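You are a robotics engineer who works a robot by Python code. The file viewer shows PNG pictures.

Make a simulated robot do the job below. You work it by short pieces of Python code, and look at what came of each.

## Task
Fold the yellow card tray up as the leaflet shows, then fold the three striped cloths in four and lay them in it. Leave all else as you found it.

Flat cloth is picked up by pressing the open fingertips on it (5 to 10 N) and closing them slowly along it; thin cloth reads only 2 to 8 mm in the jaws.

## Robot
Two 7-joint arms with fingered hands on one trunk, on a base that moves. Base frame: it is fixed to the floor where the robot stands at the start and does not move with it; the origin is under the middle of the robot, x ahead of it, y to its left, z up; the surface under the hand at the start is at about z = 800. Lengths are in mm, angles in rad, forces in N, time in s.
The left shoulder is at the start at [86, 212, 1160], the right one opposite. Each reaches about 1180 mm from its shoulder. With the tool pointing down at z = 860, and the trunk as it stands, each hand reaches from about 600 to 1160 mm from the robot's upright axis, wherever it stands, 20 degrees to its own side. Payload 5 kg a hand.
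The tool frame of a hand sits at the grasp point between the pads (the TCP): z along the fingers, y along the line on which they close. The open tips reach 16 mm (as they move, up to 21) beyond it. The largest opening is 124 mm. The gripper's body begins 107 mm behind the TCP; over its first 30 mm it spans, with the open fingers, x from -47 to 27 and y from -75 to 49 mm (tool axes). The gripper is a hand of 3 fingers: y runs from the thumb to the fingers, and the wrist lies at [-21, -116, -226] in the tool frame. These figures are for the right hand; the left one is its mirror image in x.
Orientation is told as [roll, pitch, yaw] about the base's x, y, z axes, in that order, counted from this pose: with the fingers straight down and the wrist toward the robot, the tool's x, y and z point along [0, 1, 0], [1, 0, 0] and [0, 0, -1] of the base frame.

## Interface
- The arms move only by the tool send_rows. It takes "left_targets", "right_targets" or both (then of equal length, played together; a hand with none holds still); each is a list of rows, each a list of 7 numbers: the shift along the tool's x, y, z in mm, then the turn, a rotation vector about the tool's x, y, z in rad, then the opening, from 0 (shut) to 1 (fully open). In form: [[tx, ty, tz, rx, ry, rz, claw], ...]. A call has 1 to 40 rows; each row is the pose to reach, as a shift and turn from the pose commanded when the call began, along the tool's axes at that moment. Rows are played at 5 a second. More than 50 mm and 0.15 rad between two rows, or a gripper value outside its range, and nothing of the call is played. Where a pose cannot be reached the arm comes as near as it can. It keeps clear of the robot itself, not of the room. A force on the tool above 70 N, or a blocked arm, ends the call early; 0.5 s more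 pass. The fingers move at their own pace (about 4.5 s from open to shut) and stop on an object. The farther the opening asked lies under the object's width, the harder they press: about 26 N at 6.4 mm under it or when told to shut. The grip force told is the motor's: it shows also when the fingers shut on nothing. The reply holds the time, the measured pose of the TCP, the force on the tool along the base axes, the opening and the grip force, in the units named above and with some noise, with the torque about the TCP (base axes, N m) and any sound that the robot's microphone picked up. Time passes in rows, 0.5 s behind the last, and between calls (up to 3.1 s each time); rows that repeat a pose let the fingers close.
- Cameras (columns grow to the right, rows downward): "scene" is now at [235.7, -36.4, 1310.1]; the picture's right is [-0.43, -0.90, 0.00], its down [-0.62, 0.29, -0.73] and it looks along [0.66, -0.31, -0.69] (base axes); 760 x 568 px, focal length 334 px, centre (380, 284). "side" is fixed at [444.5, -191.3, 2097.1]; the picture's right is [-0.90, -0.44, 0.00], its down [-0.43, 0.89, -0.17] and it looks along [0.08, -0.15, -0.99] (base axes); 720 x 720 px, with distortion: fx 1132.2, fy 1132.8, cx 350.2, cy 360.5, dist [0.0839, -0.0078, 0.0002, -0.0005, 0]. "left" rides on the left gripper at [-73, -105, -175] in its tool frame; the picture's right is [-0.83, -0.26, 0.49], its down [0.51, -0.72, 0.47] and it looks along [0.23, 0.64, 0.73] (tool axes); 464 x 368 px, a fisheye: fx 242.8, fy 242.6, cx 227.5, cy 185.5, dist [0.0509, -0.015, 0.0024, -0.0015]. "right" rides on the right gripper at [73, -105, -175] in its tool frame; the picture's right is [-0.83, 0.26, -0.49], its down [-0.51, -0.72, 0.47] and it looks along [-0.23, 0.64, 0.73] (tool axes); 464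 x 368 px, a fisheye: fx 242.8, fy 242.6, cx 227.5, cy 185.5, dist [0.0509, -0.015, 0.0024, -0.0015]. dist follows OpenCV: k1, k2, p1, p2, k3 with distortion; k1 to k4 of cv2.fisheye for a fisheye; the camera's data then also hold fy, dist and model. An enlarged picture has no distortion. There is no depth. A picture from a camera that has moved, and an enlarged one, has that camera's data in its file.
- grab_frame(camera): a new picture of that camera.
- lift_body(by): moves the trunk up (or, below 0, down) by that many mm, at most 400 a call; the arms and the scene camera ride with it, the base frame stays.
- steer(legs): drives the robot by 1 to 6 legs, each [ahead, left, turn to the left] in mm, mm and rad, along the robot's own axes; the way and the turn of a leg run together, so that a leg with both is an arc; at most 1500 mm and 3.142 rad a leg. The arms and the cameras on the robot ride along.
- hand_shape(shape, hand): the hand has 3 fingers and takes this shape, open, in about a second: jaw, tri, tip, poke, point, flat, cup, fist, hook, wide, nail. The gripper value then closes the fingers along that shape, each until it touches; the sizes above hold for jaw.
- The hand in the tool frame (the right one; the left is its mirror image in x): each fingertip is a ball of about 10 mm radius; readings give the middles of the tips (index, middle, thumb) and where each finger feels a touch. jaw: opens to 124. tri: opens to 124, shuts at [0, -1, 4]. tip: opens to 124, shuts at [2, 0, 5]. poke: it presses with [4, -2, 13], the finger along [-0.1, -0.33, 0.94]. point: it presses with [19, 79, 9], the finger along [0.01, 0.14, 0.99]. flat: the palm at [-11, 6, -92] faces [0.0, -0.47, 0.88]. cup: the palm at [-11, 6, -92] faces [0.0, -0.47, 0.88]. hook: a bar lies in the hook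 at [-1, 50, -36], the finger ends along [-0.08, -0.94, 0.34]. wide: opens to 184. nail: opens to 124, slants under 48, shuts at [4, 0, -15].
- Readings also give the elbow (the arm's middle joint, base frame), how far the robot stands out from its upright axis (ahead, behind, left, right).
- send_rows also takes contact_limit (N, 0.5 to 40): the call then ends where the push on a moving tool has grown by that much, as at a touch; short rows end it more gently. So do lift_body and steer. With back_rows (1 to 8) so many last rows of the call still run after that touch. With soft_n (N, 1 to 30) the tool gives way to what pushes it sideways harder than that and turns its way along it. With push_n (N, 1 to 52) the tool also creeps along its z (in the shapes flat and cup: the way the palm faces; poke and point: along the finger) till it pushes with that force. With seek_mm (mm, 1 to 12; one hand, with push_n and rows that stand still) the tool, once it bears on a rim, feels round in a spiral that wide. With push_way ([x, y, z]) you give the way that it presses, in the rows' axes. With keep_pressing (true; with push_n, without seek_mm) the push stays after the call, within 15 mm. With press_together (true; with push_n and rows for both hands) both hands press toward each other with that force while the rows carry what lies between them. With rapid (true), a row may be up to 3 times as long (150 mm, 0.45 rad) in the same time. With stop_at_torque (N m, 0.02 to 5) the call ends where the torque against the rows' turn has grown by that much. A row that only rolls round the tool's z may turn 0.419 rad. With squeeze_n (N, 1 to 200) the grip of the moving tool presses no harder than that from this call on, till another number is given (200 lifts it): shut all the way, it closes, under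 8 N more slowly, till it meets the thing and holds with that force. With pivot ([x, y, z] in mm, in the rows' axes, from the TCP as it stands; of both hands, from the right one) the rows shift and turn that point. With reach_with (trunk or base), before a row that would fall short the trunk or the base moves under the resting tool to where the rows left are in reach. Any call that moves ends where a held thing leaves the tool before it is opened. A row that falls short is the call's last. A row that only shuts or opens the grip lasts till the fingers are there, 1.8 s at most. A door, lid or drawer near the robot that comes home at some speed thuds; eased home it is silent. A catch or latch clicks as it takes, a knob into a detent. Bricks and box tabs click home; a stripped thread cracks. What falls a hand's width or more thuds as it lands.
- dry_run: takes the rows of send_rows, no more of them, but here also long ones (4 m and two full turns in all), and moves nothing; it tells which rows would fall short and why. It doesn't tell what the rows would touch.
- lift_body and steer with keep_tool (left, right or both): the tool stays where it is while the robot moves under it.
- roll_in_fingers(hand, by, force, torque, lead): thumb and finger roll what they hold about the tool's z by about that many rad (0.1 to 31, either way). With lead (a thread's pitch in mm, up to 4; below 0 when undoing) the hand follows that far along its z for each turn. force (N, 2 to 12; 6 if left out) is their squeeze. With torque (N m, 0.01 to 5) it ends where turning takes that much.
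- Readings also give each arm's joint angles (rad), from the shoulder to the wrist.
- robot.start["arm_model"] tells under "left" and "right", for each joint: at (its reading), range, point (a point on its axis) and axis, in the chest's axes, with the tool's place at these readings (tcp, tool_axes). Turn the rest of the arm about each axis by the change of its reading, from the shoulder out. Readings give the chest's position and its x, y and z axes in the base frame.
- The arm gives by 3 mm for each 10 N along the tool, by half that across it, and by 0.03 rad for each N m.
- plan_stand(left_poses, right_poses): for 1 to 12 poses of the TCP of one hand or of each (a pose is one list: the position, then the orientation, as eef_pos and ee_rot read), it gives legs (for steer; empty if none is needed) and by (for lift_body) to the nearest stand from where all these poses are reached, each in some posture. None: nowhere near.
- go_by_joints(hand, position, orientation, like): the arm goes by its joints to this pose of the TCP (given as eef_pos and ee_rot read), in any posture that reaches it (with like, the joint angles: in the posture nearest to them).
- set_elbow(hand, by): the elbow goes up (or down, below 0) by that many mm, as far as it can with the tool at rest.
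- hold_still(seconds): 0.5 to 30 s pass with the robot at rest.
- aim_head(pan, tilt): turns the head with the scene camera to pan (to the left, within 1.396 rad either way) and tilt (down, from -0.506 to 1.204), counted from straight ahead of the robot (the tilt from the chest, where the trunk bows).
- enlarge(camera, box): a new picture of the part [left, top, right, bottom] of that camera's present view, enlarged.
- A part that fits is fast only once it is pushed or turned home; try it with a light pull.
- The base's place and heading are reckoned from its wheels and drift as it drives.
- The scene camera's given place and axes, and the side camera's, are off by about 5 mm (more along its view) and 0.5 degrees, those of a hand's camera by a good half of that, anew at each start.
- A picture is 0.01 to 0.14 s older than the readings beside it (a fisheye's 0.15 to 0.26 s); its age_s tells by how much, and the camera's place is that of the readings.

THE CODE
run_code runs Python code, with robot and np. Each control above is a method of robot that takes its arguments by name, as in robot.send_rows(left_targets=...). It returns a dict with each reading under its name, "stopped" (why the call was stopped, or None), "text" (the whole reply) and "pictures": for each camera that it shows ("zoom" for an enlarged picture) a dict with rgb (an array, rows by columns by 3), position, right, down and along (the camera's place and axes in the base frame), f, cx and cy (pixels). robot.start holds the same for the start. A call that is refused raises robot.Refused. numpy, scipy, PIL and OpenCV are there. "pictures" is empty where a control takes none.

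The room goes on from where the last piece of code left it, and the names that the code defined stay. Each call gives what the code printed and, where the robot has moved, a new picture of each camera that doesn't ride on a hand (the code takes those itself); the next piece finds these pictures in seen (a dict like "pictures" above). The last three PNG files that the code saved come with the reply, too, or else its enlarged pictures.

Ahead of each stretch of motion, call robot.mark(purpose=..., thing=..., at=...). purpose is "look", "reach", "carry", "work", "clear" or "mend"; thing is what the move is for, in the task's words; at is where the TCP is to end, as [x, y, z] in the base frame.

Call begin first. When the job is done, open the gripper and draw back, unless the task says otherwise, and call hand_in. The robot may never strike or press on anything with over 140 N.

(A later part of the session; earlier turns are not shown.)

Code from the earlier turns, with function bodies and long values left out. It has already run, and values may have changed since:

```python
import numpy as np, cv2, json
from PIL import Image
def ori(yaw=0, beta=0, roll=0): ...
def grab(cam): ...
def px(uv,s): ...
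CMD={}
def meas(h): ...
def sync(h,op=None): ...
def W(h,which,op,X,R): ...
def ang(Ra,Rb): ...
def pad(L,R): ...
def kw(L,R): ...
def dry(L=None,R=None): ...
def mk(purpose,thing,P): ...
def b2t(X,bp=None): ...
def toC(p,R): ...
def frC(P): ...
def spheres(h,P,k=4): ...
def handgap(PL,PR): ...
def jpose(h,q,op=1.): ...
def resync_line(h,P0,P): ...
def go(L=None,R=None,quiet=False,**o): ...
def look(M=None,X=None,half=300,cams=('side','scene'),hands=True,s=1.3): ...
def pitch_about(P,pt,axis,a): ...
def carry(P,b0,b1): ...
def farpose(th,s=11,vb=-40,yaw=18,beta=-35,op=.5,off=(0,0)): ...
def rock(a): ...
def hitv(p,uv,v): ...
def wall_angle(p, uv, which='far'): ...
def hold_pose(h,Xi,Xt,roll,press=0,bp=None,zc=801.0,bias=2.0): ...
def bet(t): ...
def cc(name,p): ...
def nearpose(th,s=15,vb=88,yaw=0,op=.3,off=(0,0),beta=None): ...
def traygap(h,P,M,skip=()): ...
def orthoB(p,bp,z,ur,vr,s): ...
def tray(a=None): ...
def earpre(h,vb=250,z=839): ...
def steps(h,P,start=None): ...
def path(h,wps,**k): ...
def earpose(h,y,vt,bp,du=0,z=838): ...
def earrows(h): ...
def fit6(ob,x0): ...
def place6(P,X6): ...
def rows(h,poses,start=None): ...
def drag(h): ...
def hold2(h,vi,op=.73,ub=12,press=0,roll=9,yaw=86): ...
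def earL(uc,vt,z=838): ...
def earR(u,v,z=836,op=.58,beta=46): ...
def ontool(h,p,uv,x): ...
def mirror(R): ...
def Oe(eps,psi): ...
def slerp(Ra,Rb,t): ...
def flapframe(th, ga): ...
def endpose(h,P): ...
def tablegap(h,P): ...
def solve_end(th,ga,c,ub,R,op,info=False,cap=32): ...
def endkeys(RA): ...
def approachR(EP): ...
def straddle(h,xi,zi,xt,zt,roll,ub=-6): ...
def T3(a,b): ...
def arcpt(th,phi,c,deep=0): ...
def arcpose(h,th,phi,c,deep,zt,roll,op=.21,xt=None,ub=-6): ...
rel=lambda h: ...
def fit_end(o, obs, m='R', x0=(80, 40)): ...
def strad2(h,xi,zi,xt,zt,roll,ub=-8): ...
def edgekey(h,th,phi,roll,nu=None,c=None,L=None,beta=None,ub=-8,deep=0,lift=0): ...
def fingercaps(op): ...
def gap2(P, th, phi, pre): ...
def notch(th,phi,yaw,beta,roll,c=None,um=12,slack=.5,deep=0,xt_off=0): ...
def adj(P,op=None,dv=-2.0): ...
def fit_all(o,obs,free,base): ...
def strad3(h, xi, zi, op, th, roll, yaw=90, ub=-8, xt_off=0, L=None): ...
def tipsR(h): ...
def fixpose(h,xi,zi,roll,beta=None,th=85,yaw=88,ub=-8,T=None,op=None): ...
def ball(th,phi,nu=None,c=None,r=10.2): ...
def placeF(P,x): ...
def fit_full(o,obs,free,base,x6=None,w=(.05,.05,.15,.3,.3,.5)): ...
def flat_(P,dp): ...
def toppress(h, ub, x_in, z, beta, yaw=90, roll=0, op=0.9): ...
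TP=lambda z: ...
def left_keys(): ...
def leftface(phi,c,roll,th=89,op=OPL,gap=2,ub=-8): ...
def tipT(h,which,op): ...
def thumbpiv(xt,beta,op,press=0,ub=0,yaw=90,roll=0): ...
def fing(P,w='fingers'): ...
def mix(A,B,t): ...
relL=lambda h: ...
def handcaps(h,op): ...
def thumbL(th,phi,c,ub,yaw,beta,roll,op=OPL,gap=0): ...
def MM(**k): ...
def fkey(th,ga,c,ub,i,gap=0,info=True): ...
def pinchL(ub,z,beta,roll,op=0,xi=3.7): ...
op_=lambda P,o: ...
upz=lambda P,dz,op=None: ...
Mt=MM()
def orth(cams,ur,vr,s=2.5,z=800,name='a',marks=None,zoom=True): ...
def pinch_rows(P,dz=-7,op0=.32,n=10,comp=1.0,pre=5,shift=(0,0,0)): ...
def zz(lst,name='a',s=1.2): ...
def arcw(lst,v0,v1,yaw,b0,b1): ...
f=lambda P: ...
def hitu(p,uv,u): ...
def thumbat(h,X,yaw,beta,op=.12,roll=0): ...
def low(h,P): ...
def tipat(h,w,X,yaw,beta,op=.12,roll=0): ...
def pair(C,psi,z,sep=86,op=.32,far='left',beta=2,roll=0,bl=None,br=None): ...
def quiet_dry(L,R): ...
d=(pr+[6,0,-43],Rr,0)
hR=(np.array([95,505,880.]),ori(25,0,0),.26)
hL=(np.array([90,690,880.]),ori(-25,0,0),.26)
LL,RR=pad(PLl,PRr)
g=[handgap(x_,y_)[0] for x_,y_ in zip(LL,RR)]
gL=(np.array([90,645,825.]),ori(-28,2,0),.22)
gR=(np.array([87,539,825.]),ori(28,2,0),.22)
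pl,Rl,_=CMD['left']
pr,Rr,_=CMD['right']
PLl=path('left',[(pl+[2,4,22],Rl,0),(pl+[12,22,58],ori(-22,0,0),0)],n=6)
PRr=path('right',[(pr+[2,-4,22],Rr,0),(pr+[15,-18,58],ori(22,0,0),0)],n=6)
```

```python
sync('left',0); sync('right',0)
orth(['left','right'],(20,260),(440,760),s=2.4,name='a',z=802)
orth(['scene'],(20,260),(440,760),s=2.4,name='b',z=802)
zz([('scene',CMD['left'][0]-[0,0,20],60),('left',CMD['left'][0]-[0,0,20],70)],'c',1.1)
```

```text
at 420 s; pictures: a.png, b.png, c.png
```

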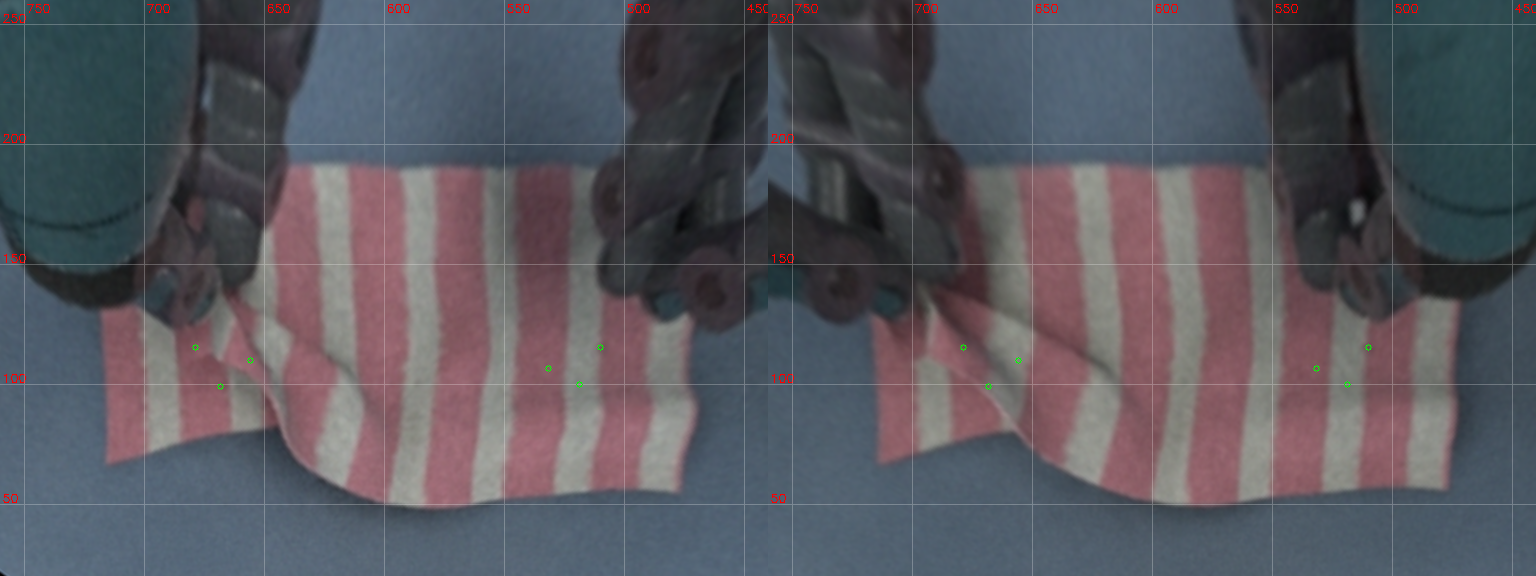

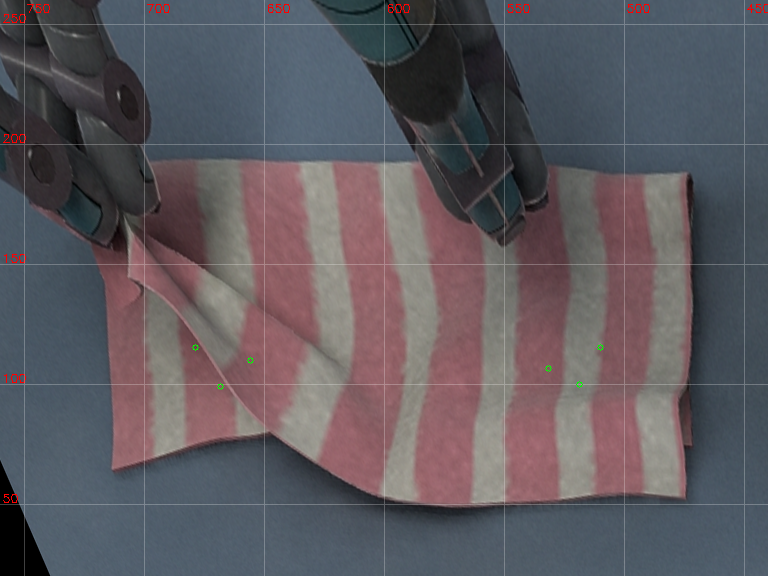

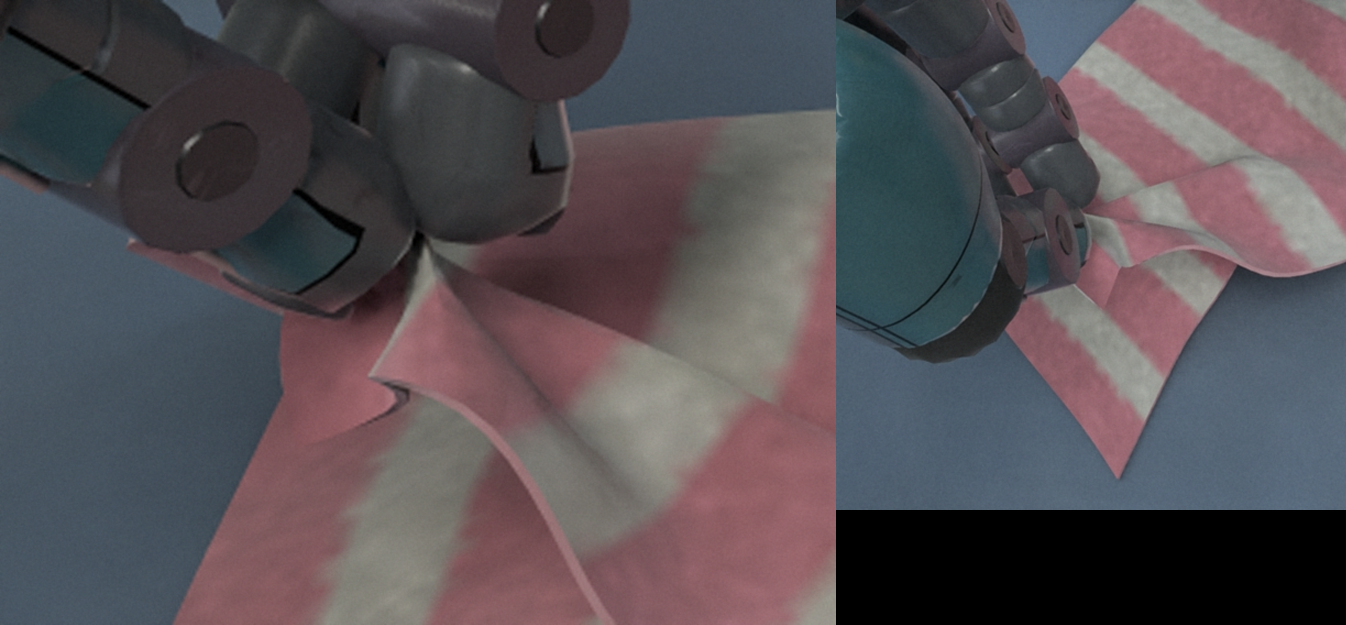

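```python
Rl=ori(-22,0,0)
dn=(np.array([86,690,822.]),Rl,0)
PLl=path('left',[(np.array([84,688,860.]),Rl,0),(np.array([72,698,846.]),Rl,0),(np.array([77,695,833.]),Rl,0),dn],n=8)
PLl+=[op_(dn,.09),op_(dn,.17),upz(dn,3,.23),upz(dn,18,.28)]
A_=pair((131,492),0,866,sep=76,op=.31)
Rmid=(np.array([93,500,872.]),ori(60,1,0),.2)
PRr=path('right',[Rmid],n=len(PLl))
mk('mend','pink striped cloth: lay the corner back',PLl)
PL2=path('left',[upz(dn,45,.3),(np.array([145,620,878.]),ori(-55,1,0),.31),(np.array([172,540,874.]),ori(-83,2,0),.31),A_[0]],start=PLl[-1],n=14)
PR2=path('right',[A_[1]],start=PRr[-1],n=8)
LL,RR=pad(PLl+PL2,PRr+PR2); g=[handgap(x_,y_)[0] for x_,y_ in zip(LL,RR)]; print(len(LL),min(g),min(traygap('right',P,Mt)[0] for P in RR)); assert min(g)>10
r=go(PLl,PRr,quiet=True)
mk('reach','pink striped cloth, end of the strip',PL2)
r=go(*pad(PL2,PR2))
orth(['left','right'],(20,230),(440,760),s=2.4,name='a',z=802)
orth(['scene'],(20,230),(440,760),s=2.4,name='b',z=802)
```

```text
26 14.5 62.4
t 420.3 stopped stopped in row 1 (right hand): the held thing left the tool; the commanded pose is now the measured one
  left T [ 99.74 670.35 866.5 ] rpy [  0.17   0.29 -21.67] F [-0.14 -0.17  0.  ] w 4.6 g 26.1 elb [-405.  905. 1051.]
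  right T [101.95 520.57 866.6 ] rpy [-0.4  -0.11 23.02] F [-0.67  0.04 -0.1 ] w 0.0 g 13.9 elb [-146.   53. 1196.]
   > left joints allow a turn about the tool's z of: [2.967, -3.142]
   > right joints allow a turn about the tool's z of: [1.92, -1.92]
   > stopped in row 1 (right hand): the held thing left the tool; the commanded pose is now the measured one
Traceback (most recent call last):
  File "code189", line 14, in <module>
    r=go(*pad(PL2,PR2))
  File "code22", line 11, in go
    old=dict(CMD); r=upd(robot.send_rows(**kw(L,R),**o))
                         ~~~~~~~~~~~~~~~^^^^^^^^^^^^^^^
Refused: row 1 steps farther than a row can; nothing moved
at 421 s; pictures: scene, side
```

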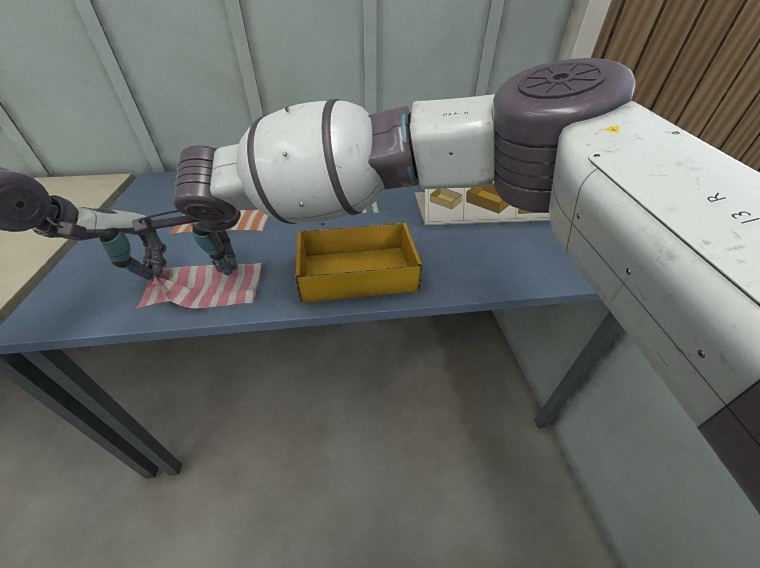

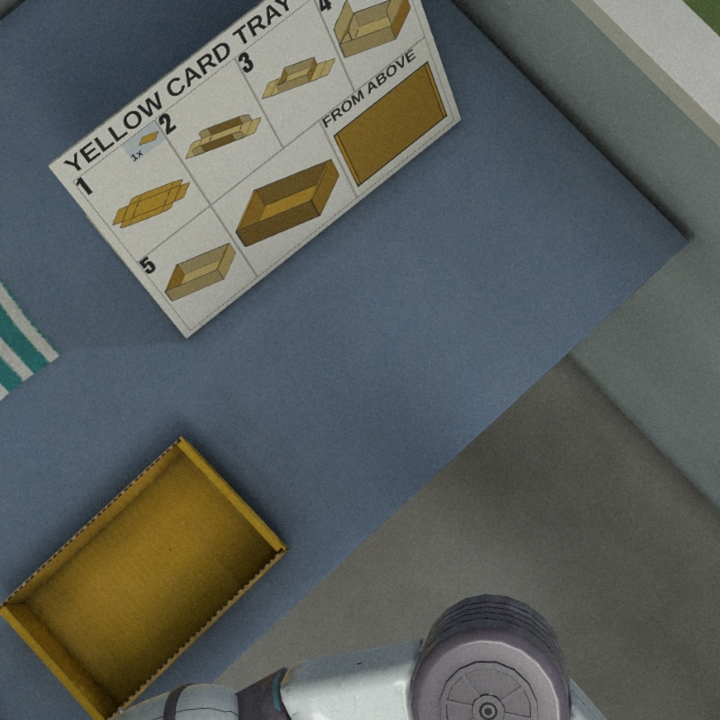

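```python
import inspect
sync('left',0); sync('right',0)
print(CMD['left'][0],CMD['right'][0])
orth(['side','scene'],(0,330),(420,780),s=2,name='a')
a=grab('left');b=grab('right')
Image.fromarray(np.hstack([cv2.resize(a['rgb'],None,fx=1.6,fy=1.6),cv2.resize(b['rgb'],None,fx=1.6,fy=1.6)])).save('b.png')
s1=grab('side'); s2=grab('scene')
Image.fromarray(np.hstack([s1['rgb'],np.pad(s2['rgb'],((0,720-568),(0,0),(0,0)))])).save('c.png')
```

```text
[ 99.74 670.35 866.5 ] [101.95 520.57 866.6 ]
at 421 s; pictures: a.png, b.png, c.png
```

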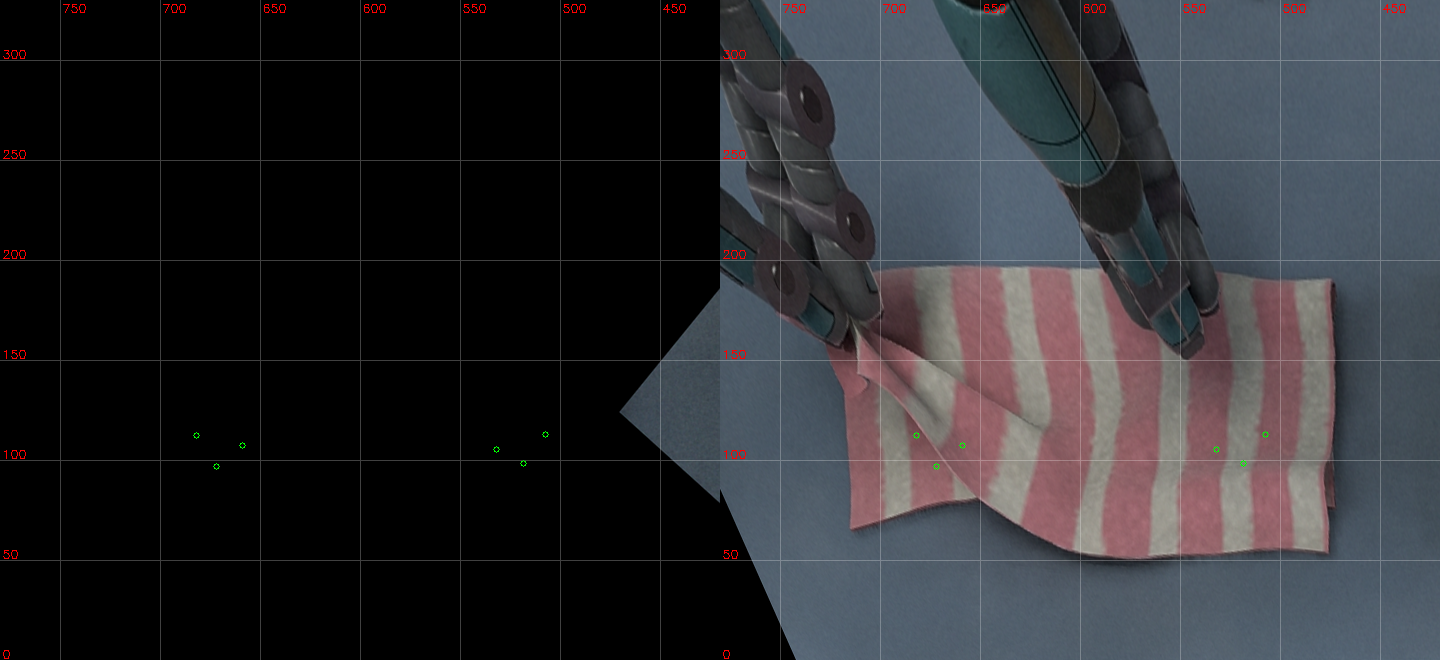

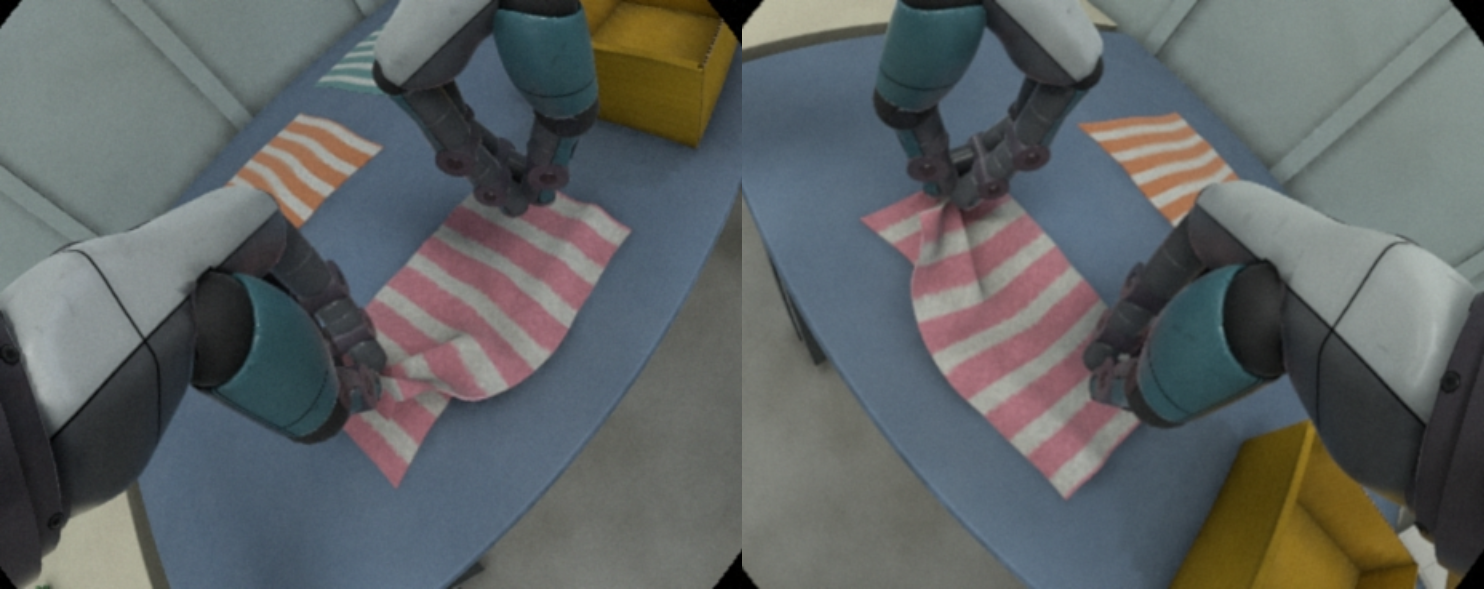

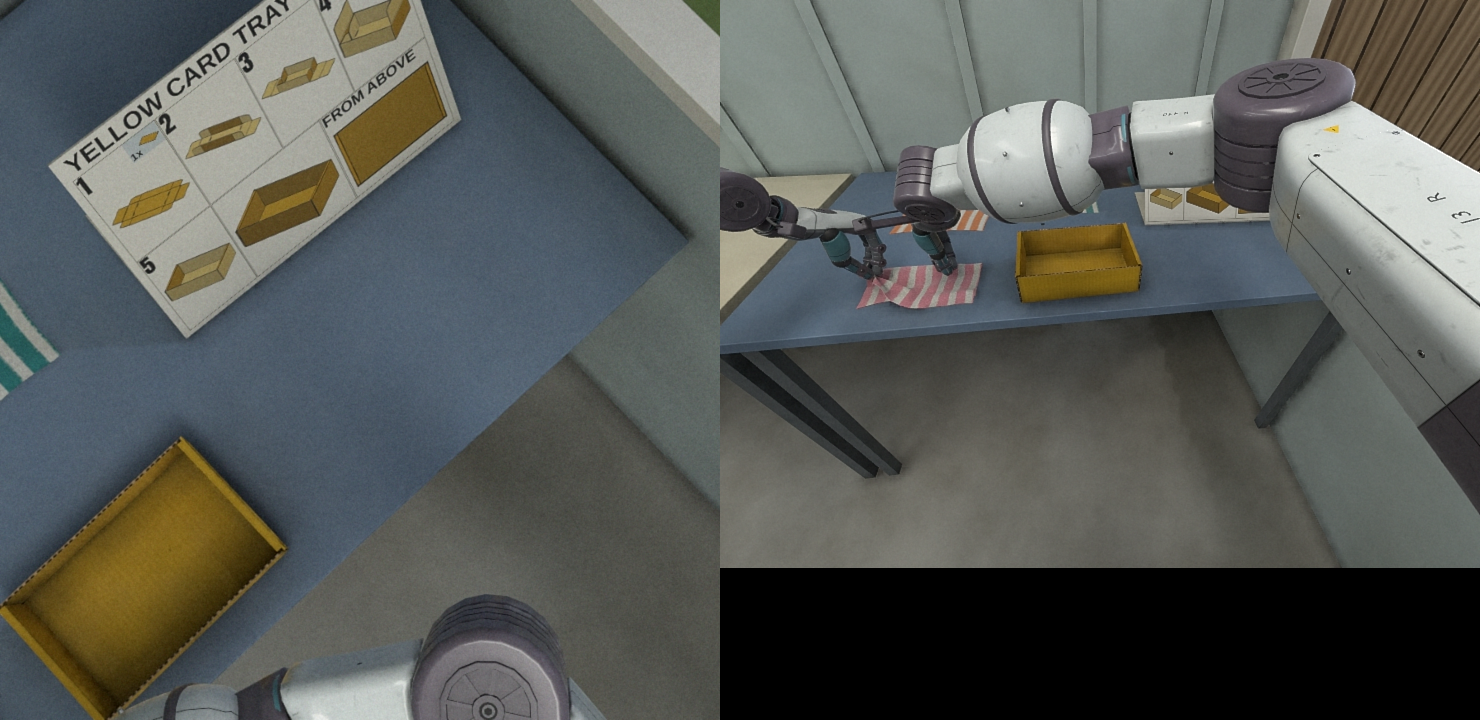

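```python
Rl=ori(-22,0,0)
PLl=path('left',[(np.array([84,688,860.]),Rl,0),(np.array([72,698,846.]),Rl,0),(np.array([77,695,833.]),Rl,0),(np.array([86,690,822.]),Rl,0)],v=10)
print(len(PLl))
A_=pair((131,492),0,866,sep=76,op=.31)
print(A_[0][0],A_[1][0],handgap(*A_))
PRr=path('right',[(np.array([93,500,872.]),ori(60,1,0),.31)],v=10,n=len(PLl))
print(len(PRr))
print(quiet_dry(PLl,PRr))
print(min(handgap(a,b) for a,b in zip(*pad(PLl,PRr))))
```

```text
10
[166. 492. 866.] [ 90. 492. 866.] (np.float64(14.5), 'palm', 'palm')
10
every row is in reach
(np.float64(54.4), 'cam', 'cam')
at 421 s; pictures: scene, side
```

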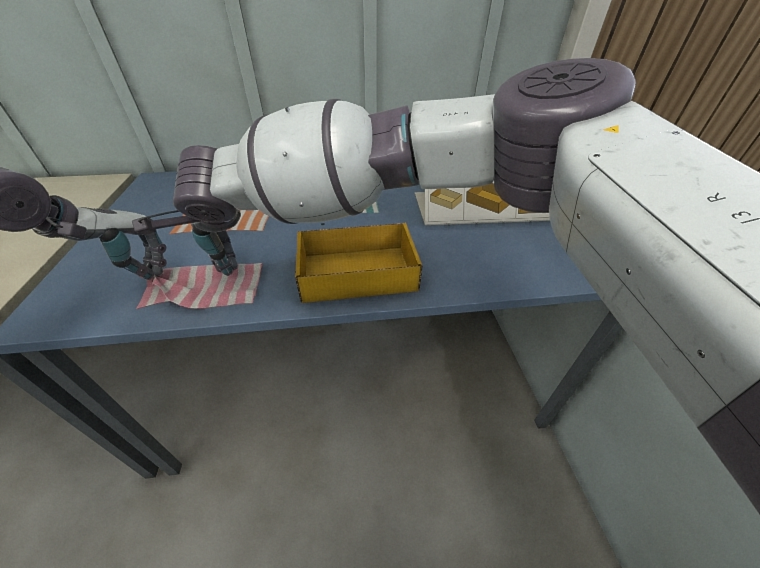

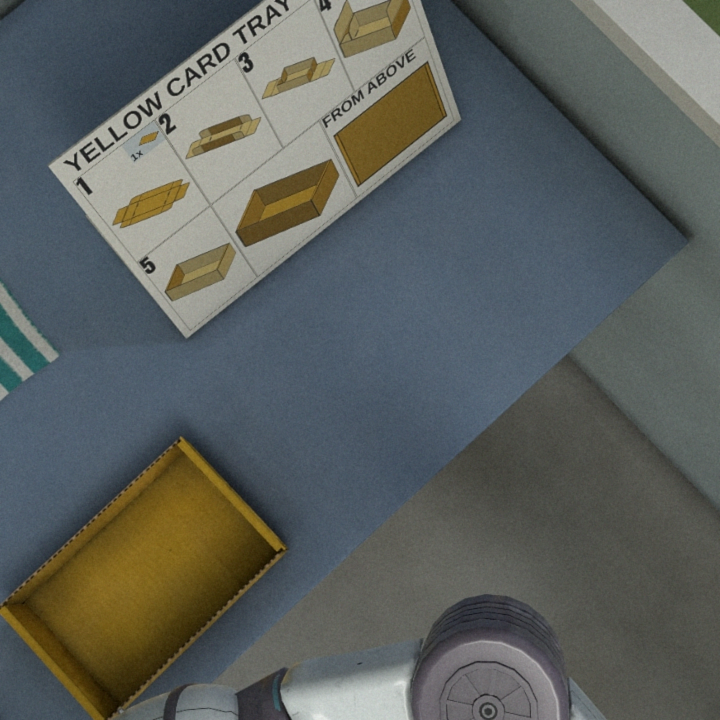

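```python
mk('mend','pink striped cloth',PLl)
r=go(PLl,PRr)
print(r['stopped'])
orth(['scene','right'],(0,330),(420,780),s=2,name='a')
```

```text
t 423.4 stopped None
  left T [ 86.05 690.16 821.6 ] rpy [  0.     0.23 -22.08] F [-0.42 -0.29  0.3 ] w 4.6 g 26.0 elb [-426.  913. 1042.]
  right T [ 93.48 500.43 872.2 ] rpy [-0.11 -1.09 60.14] F [-0.67  0.04 -0.1 ] w 37.4 g 0.0 elb [-150.   -2. 1172.]
   > left joints allow a turn about the tool's z of: [2.967, -2.793]
   > right joints allow a turn about the tool's z of: [2.793, -1.571]
None
at 423 s; pictures: scene, side, a.png
```

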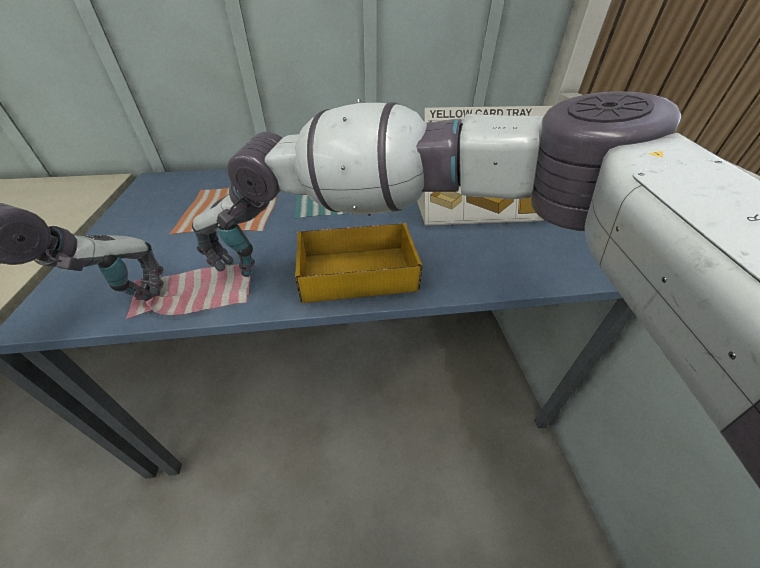

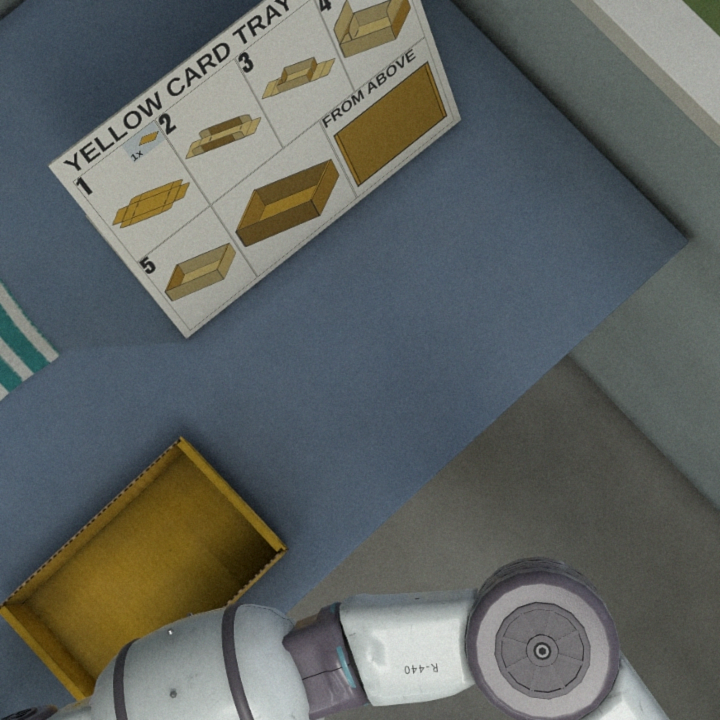

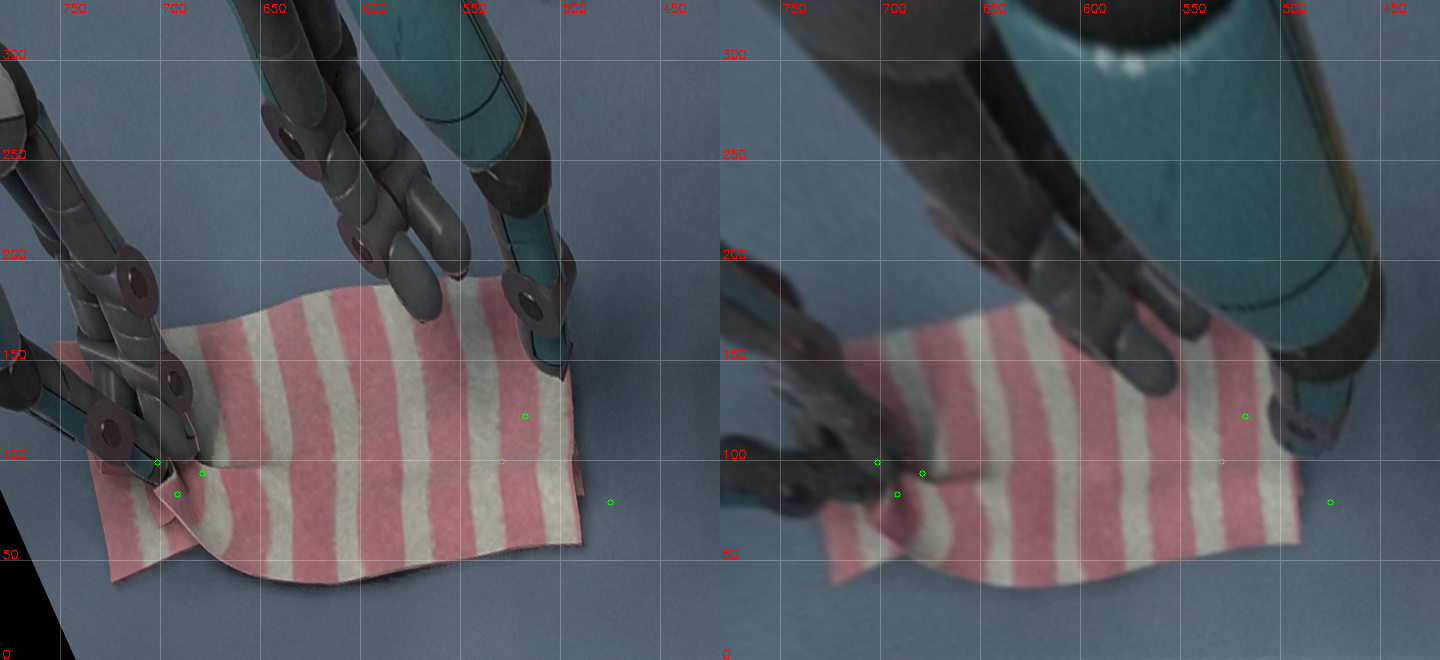

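```python
zz([('scene',[85,695,805],80),('left',[85,690,805],80),('right',[85,690,805],90)],name='a',s=1.0)
```

```text
at 423 s; pictures: a.png
```

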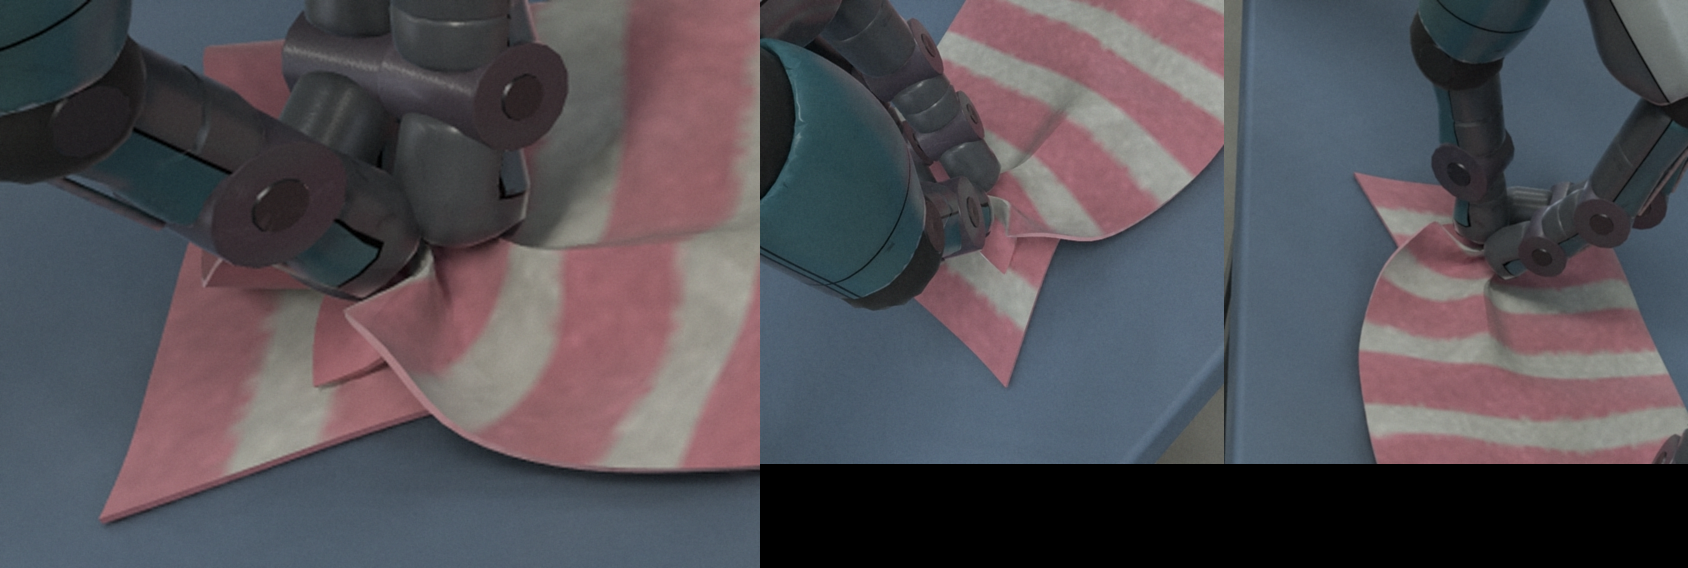

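```python
A_=pair((132,512),4,868,sep=76,op=.31)
P0=CMD['left']
L1=[op_(P0,.06),op_(P0,.13),upz(P0,1,.2),upz(P0,6,.26)]
L2=path('left',[upz(P0,40,.31),(np.array([150,610,885.]),ori(-55,2,0),.31),A_[0]],v=30,start=L1[-1])
L=L1+L2
R=path('right',[A_[1]],n=len(L)-4)
print(len(L),len(R),min(handgap(a,b) for a,b in zip(*pad(L,R))))
print(quiet_dry(L,R))
```

```text
18 14 (np.float64(13.7), 'palm', 'palm')
every row is in reach
at 423 s; pictures: scene, side
```

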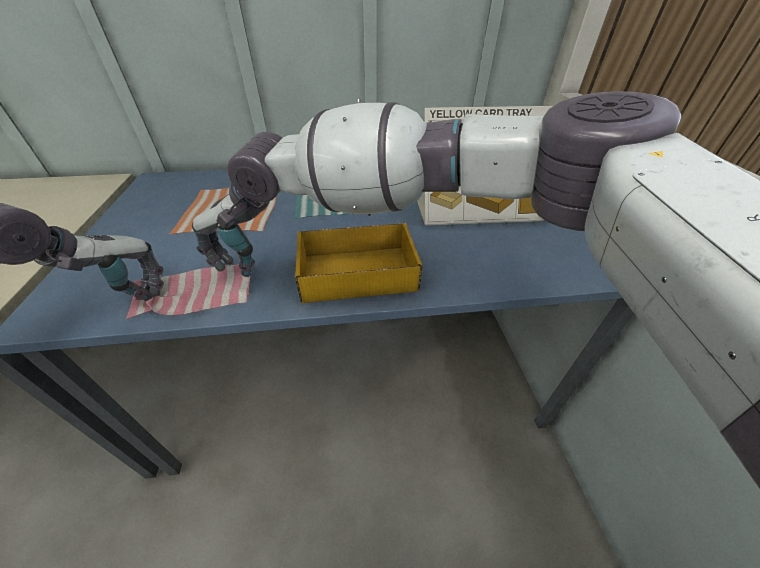

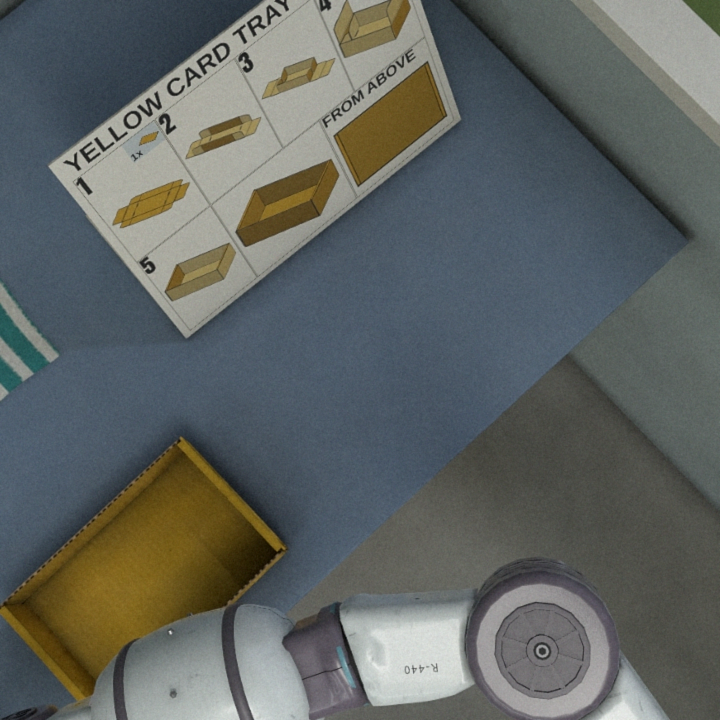

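```python
mk('clear','pink striped cloth',L[:9])
r=go(L[:9],R[:9])
print(r['stopped'])
orth(['scene','left'],(0,300),(420,780),s=2,name='a')
```

```text
t 426.4 stopped None
  left T [115.69 659.98 879.  ] rpy [  0.    -0.8  -34.68] F [-0.41 -0.07 -0.1 ] w 36.2 g 0.1 elb [-385.  892. 1048.]
  right T [ 92.98 505.43 869.  ] rpy [ 0.17 -1.49 82.66] F [-0.6  -0.37 -0.5 ] w 37.7 g 0.1 elb [-149.   16. 1125.]
   > left joints allow a turn about the tool's z of: [2.618, -3.142]
   > right joints allow a turn about the tool's z of: [3.142, -1.222]
None
at 426 s; pictures: scene, side, a.png
```

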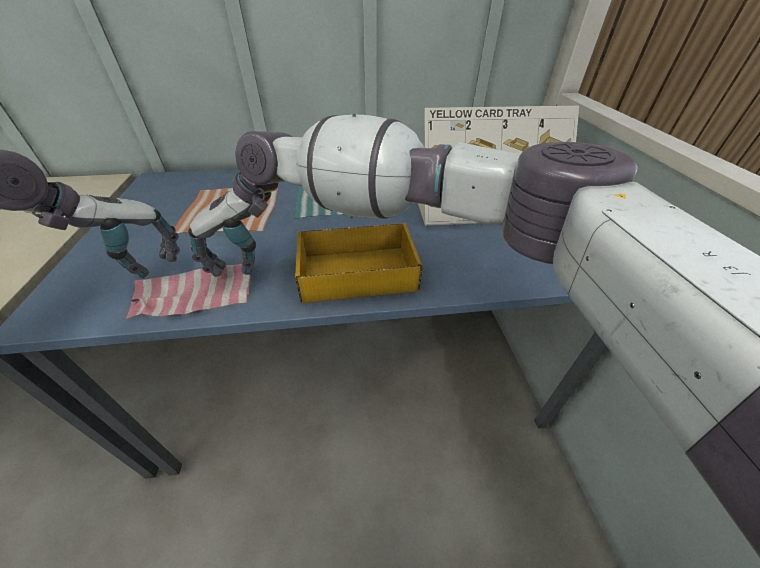

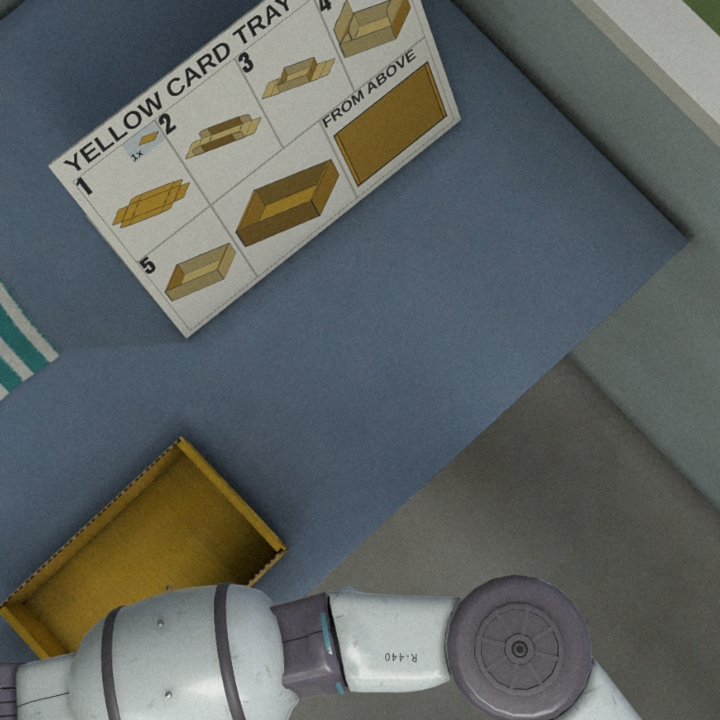

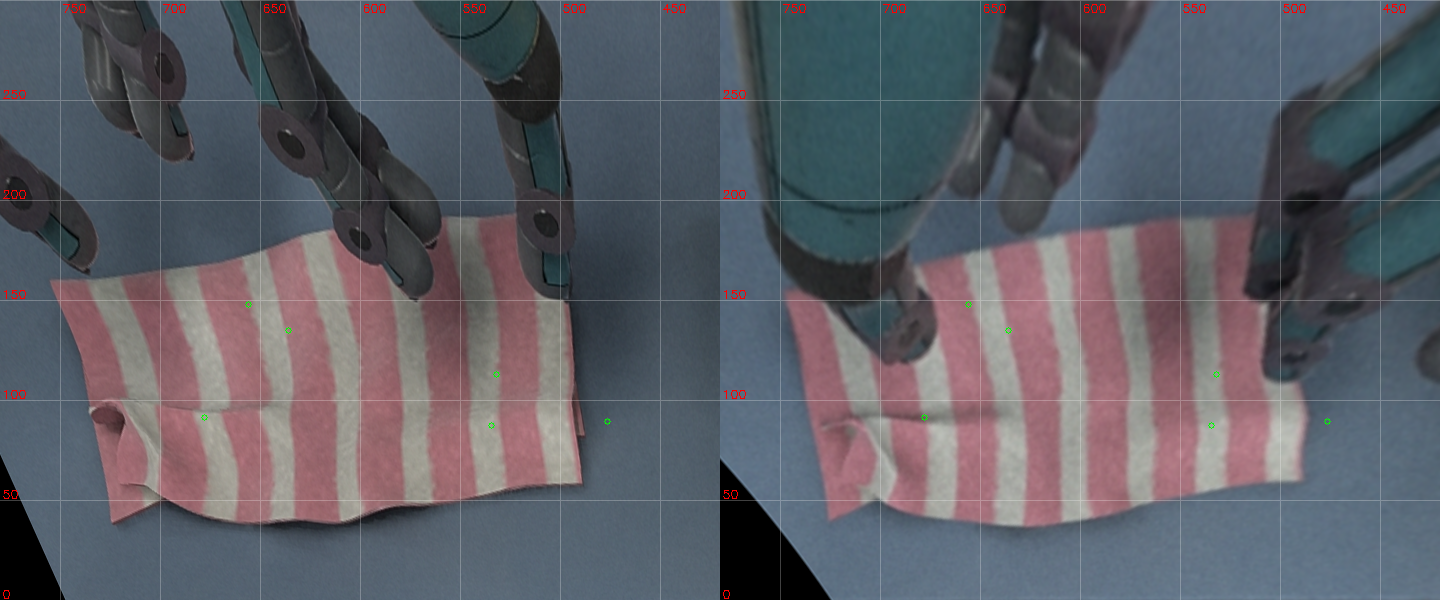

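```python
A_=pair((137,515),5,846,sep=76,op=.31)
L=path('left',[(np.array([160,590,882.]),ori(-62,2,0),.31),upz(A_[0],18),A_[0]],v=28)
R=path('right',[upz(A_[1],14),A_[1]],n=len(L))
print(len(L),len(R),min(handgap(a,b) for a,b in zip(*pad(L,R))))
d=robot.dry_run(**kw(L,R)); print(d['text'][:300])
if 'every row is in reach' in d['text']:
    mk('reach','pink striped cloth',R)
    r=go(L,R)
    orth(['scene','left','right'],(30,230),(440,620),s=3,name='a')
```

```text
11 11 (np.float64(11.6), 'palm', 'palm')
every row is in reach
left fingertips at the last pose, as now bent (base frame): [[753.0, 114.0, 841.0], [776.0, 107.0, 841.0], [780.0, 167.0, 840.0]]
right fingertips at the last pose, as now bent (base frame): [[699.0, 192.0, 842.0], [723.0, 184.0, 842.0], [690.0, 134.0, 842.0]]
t 429.1 stopped None
  left T [171.97 518.3  845.  ] rpy [ -0.11  -2.12 -84.87] F [-0.43 -0.51  0.2 ] w 36.2 g 0.1 elb [-245.  749. 1020.]
  right T [ 97.37 511.44 845.8 ] rpy [ 0.   -2.01 95.04] F [-0.55 -0.24 -0.2 ] w 37.7 g 0.0 elb [-150.   47. 1091.]
   > left joints allow a turn about the tool's z of: [1.745, -1.571]
   > right joints allow a turn about the tool's z of: [1.92, -0.873]
at 429 s; pictures: scene, side, a.png
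```

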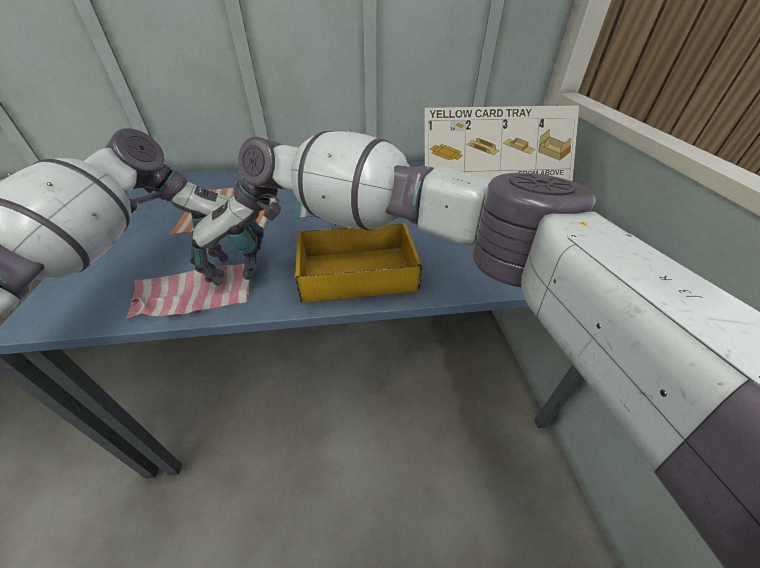

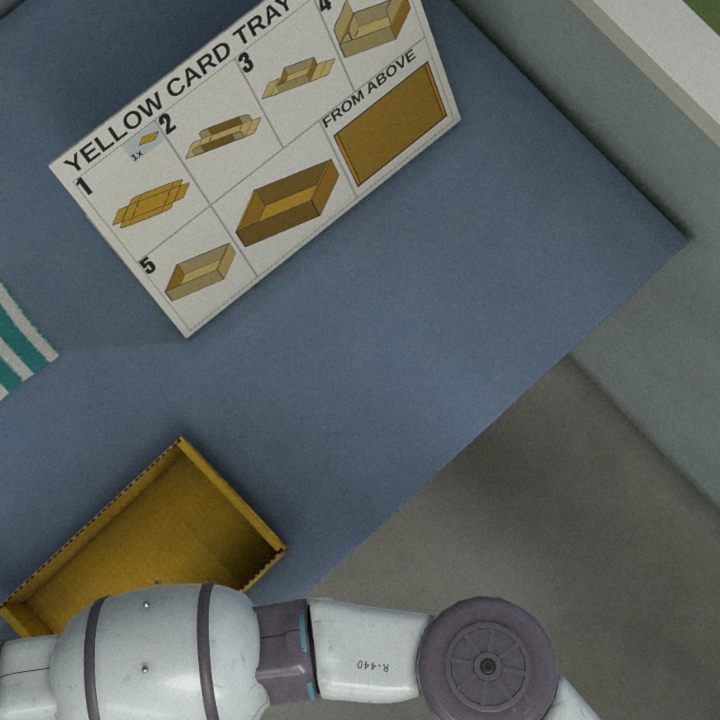

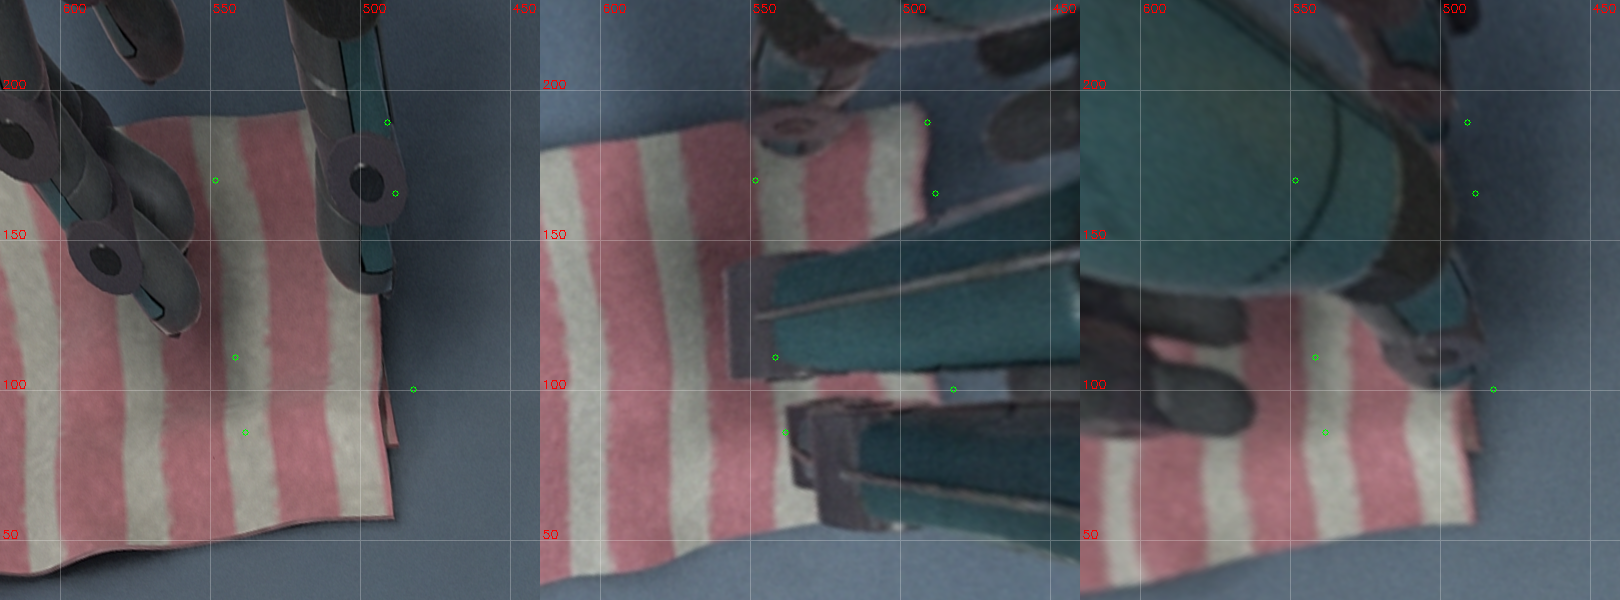

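```python
G=pair((137,509.5),1.5,821,sep=76,op=.31)
for h,P in zip(('left','right'),G):
    print(h,[np.round(P[0]+P[1]@tipT(h,w,P[2]),1) for w in('index','middle','thumb')])
L=path('left',[G[0]],v=9); R=path('right',[G[1]],n=len(L))
mk('reach','pink striped cloth',R)
r=go(L,R)
if not r['stopped']:
    L=pinch_rows(CMD['left'],-7,.31,10,+1); R=pinch_rows(CMD['right'],-7,.31,10,-1)
    print(min(handgap(a,b) for a,b in zip(L,R)))
    mk('work','pink striped cloth',R)
    r=go(L,R,push_n=7)
    for h in('left','right'): CMD[h]=op_(CMD[h],0)
    zz([('scene',[135,520,810],90),('left',[150,525,810],80),('right',[110,525,810],80)],name='a',s=1.0)
```

```text
left [array([164.1, 481.1, 816.9]), array([188.3, 481.5, 816.9]), array([171.2, 540.2, 816. ])]
right [array([ 86.6, 537.3, 816.9]), array([110.7, 538.2, 816.9]), array([ 96.8, 478.7, 816. ])]
t 431.3 stopped None
  left T [172.05 510.72 820.  ] rpy [ -0.11  -2.12 -88.48] F [-0.33 -0.25 -0.1 ] w 36.2 g 0.0 elb [-240.  739. 1014.]
  right T [ 96.85 508.83 821.8 ] rpy [ 0.11 -1.89 91.43] F [-0.6  -0.37 -0.4 ] w 37.7 g 0.1 elb [-151.   39. 1084.]
   > left joints allow a turn about the tool's z of: [1.222, -1.571]
   > right joints allow a turn about the tool's z of: [1.745, -0.873]
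(np.float64(14.5), 'palm', 'palm')
t 435.4 stopped None
  left T [171.1  526.95 815.1 ] rpy [  0.11  -2.12 -88.48] F [-0.15 -1.69  8.6 ] w 3.2 g 25.4 elb [-244.  742. 1012.]
  right T [ 95.88 526.14 813.2 ] rpy [ 0.11 -2.12 91.43] F [ 0.62 -1.69  7.3 ] w 2.9 g 25.8 elb [-152.   57. 1075.]
   > left joints allow a turn about the tool's z of: [1.047, -1.571]
   > right joints allow a turn about the tool's z of: [1.745, -0.873]
at 435 s; pictures: scene, side, a.png
```

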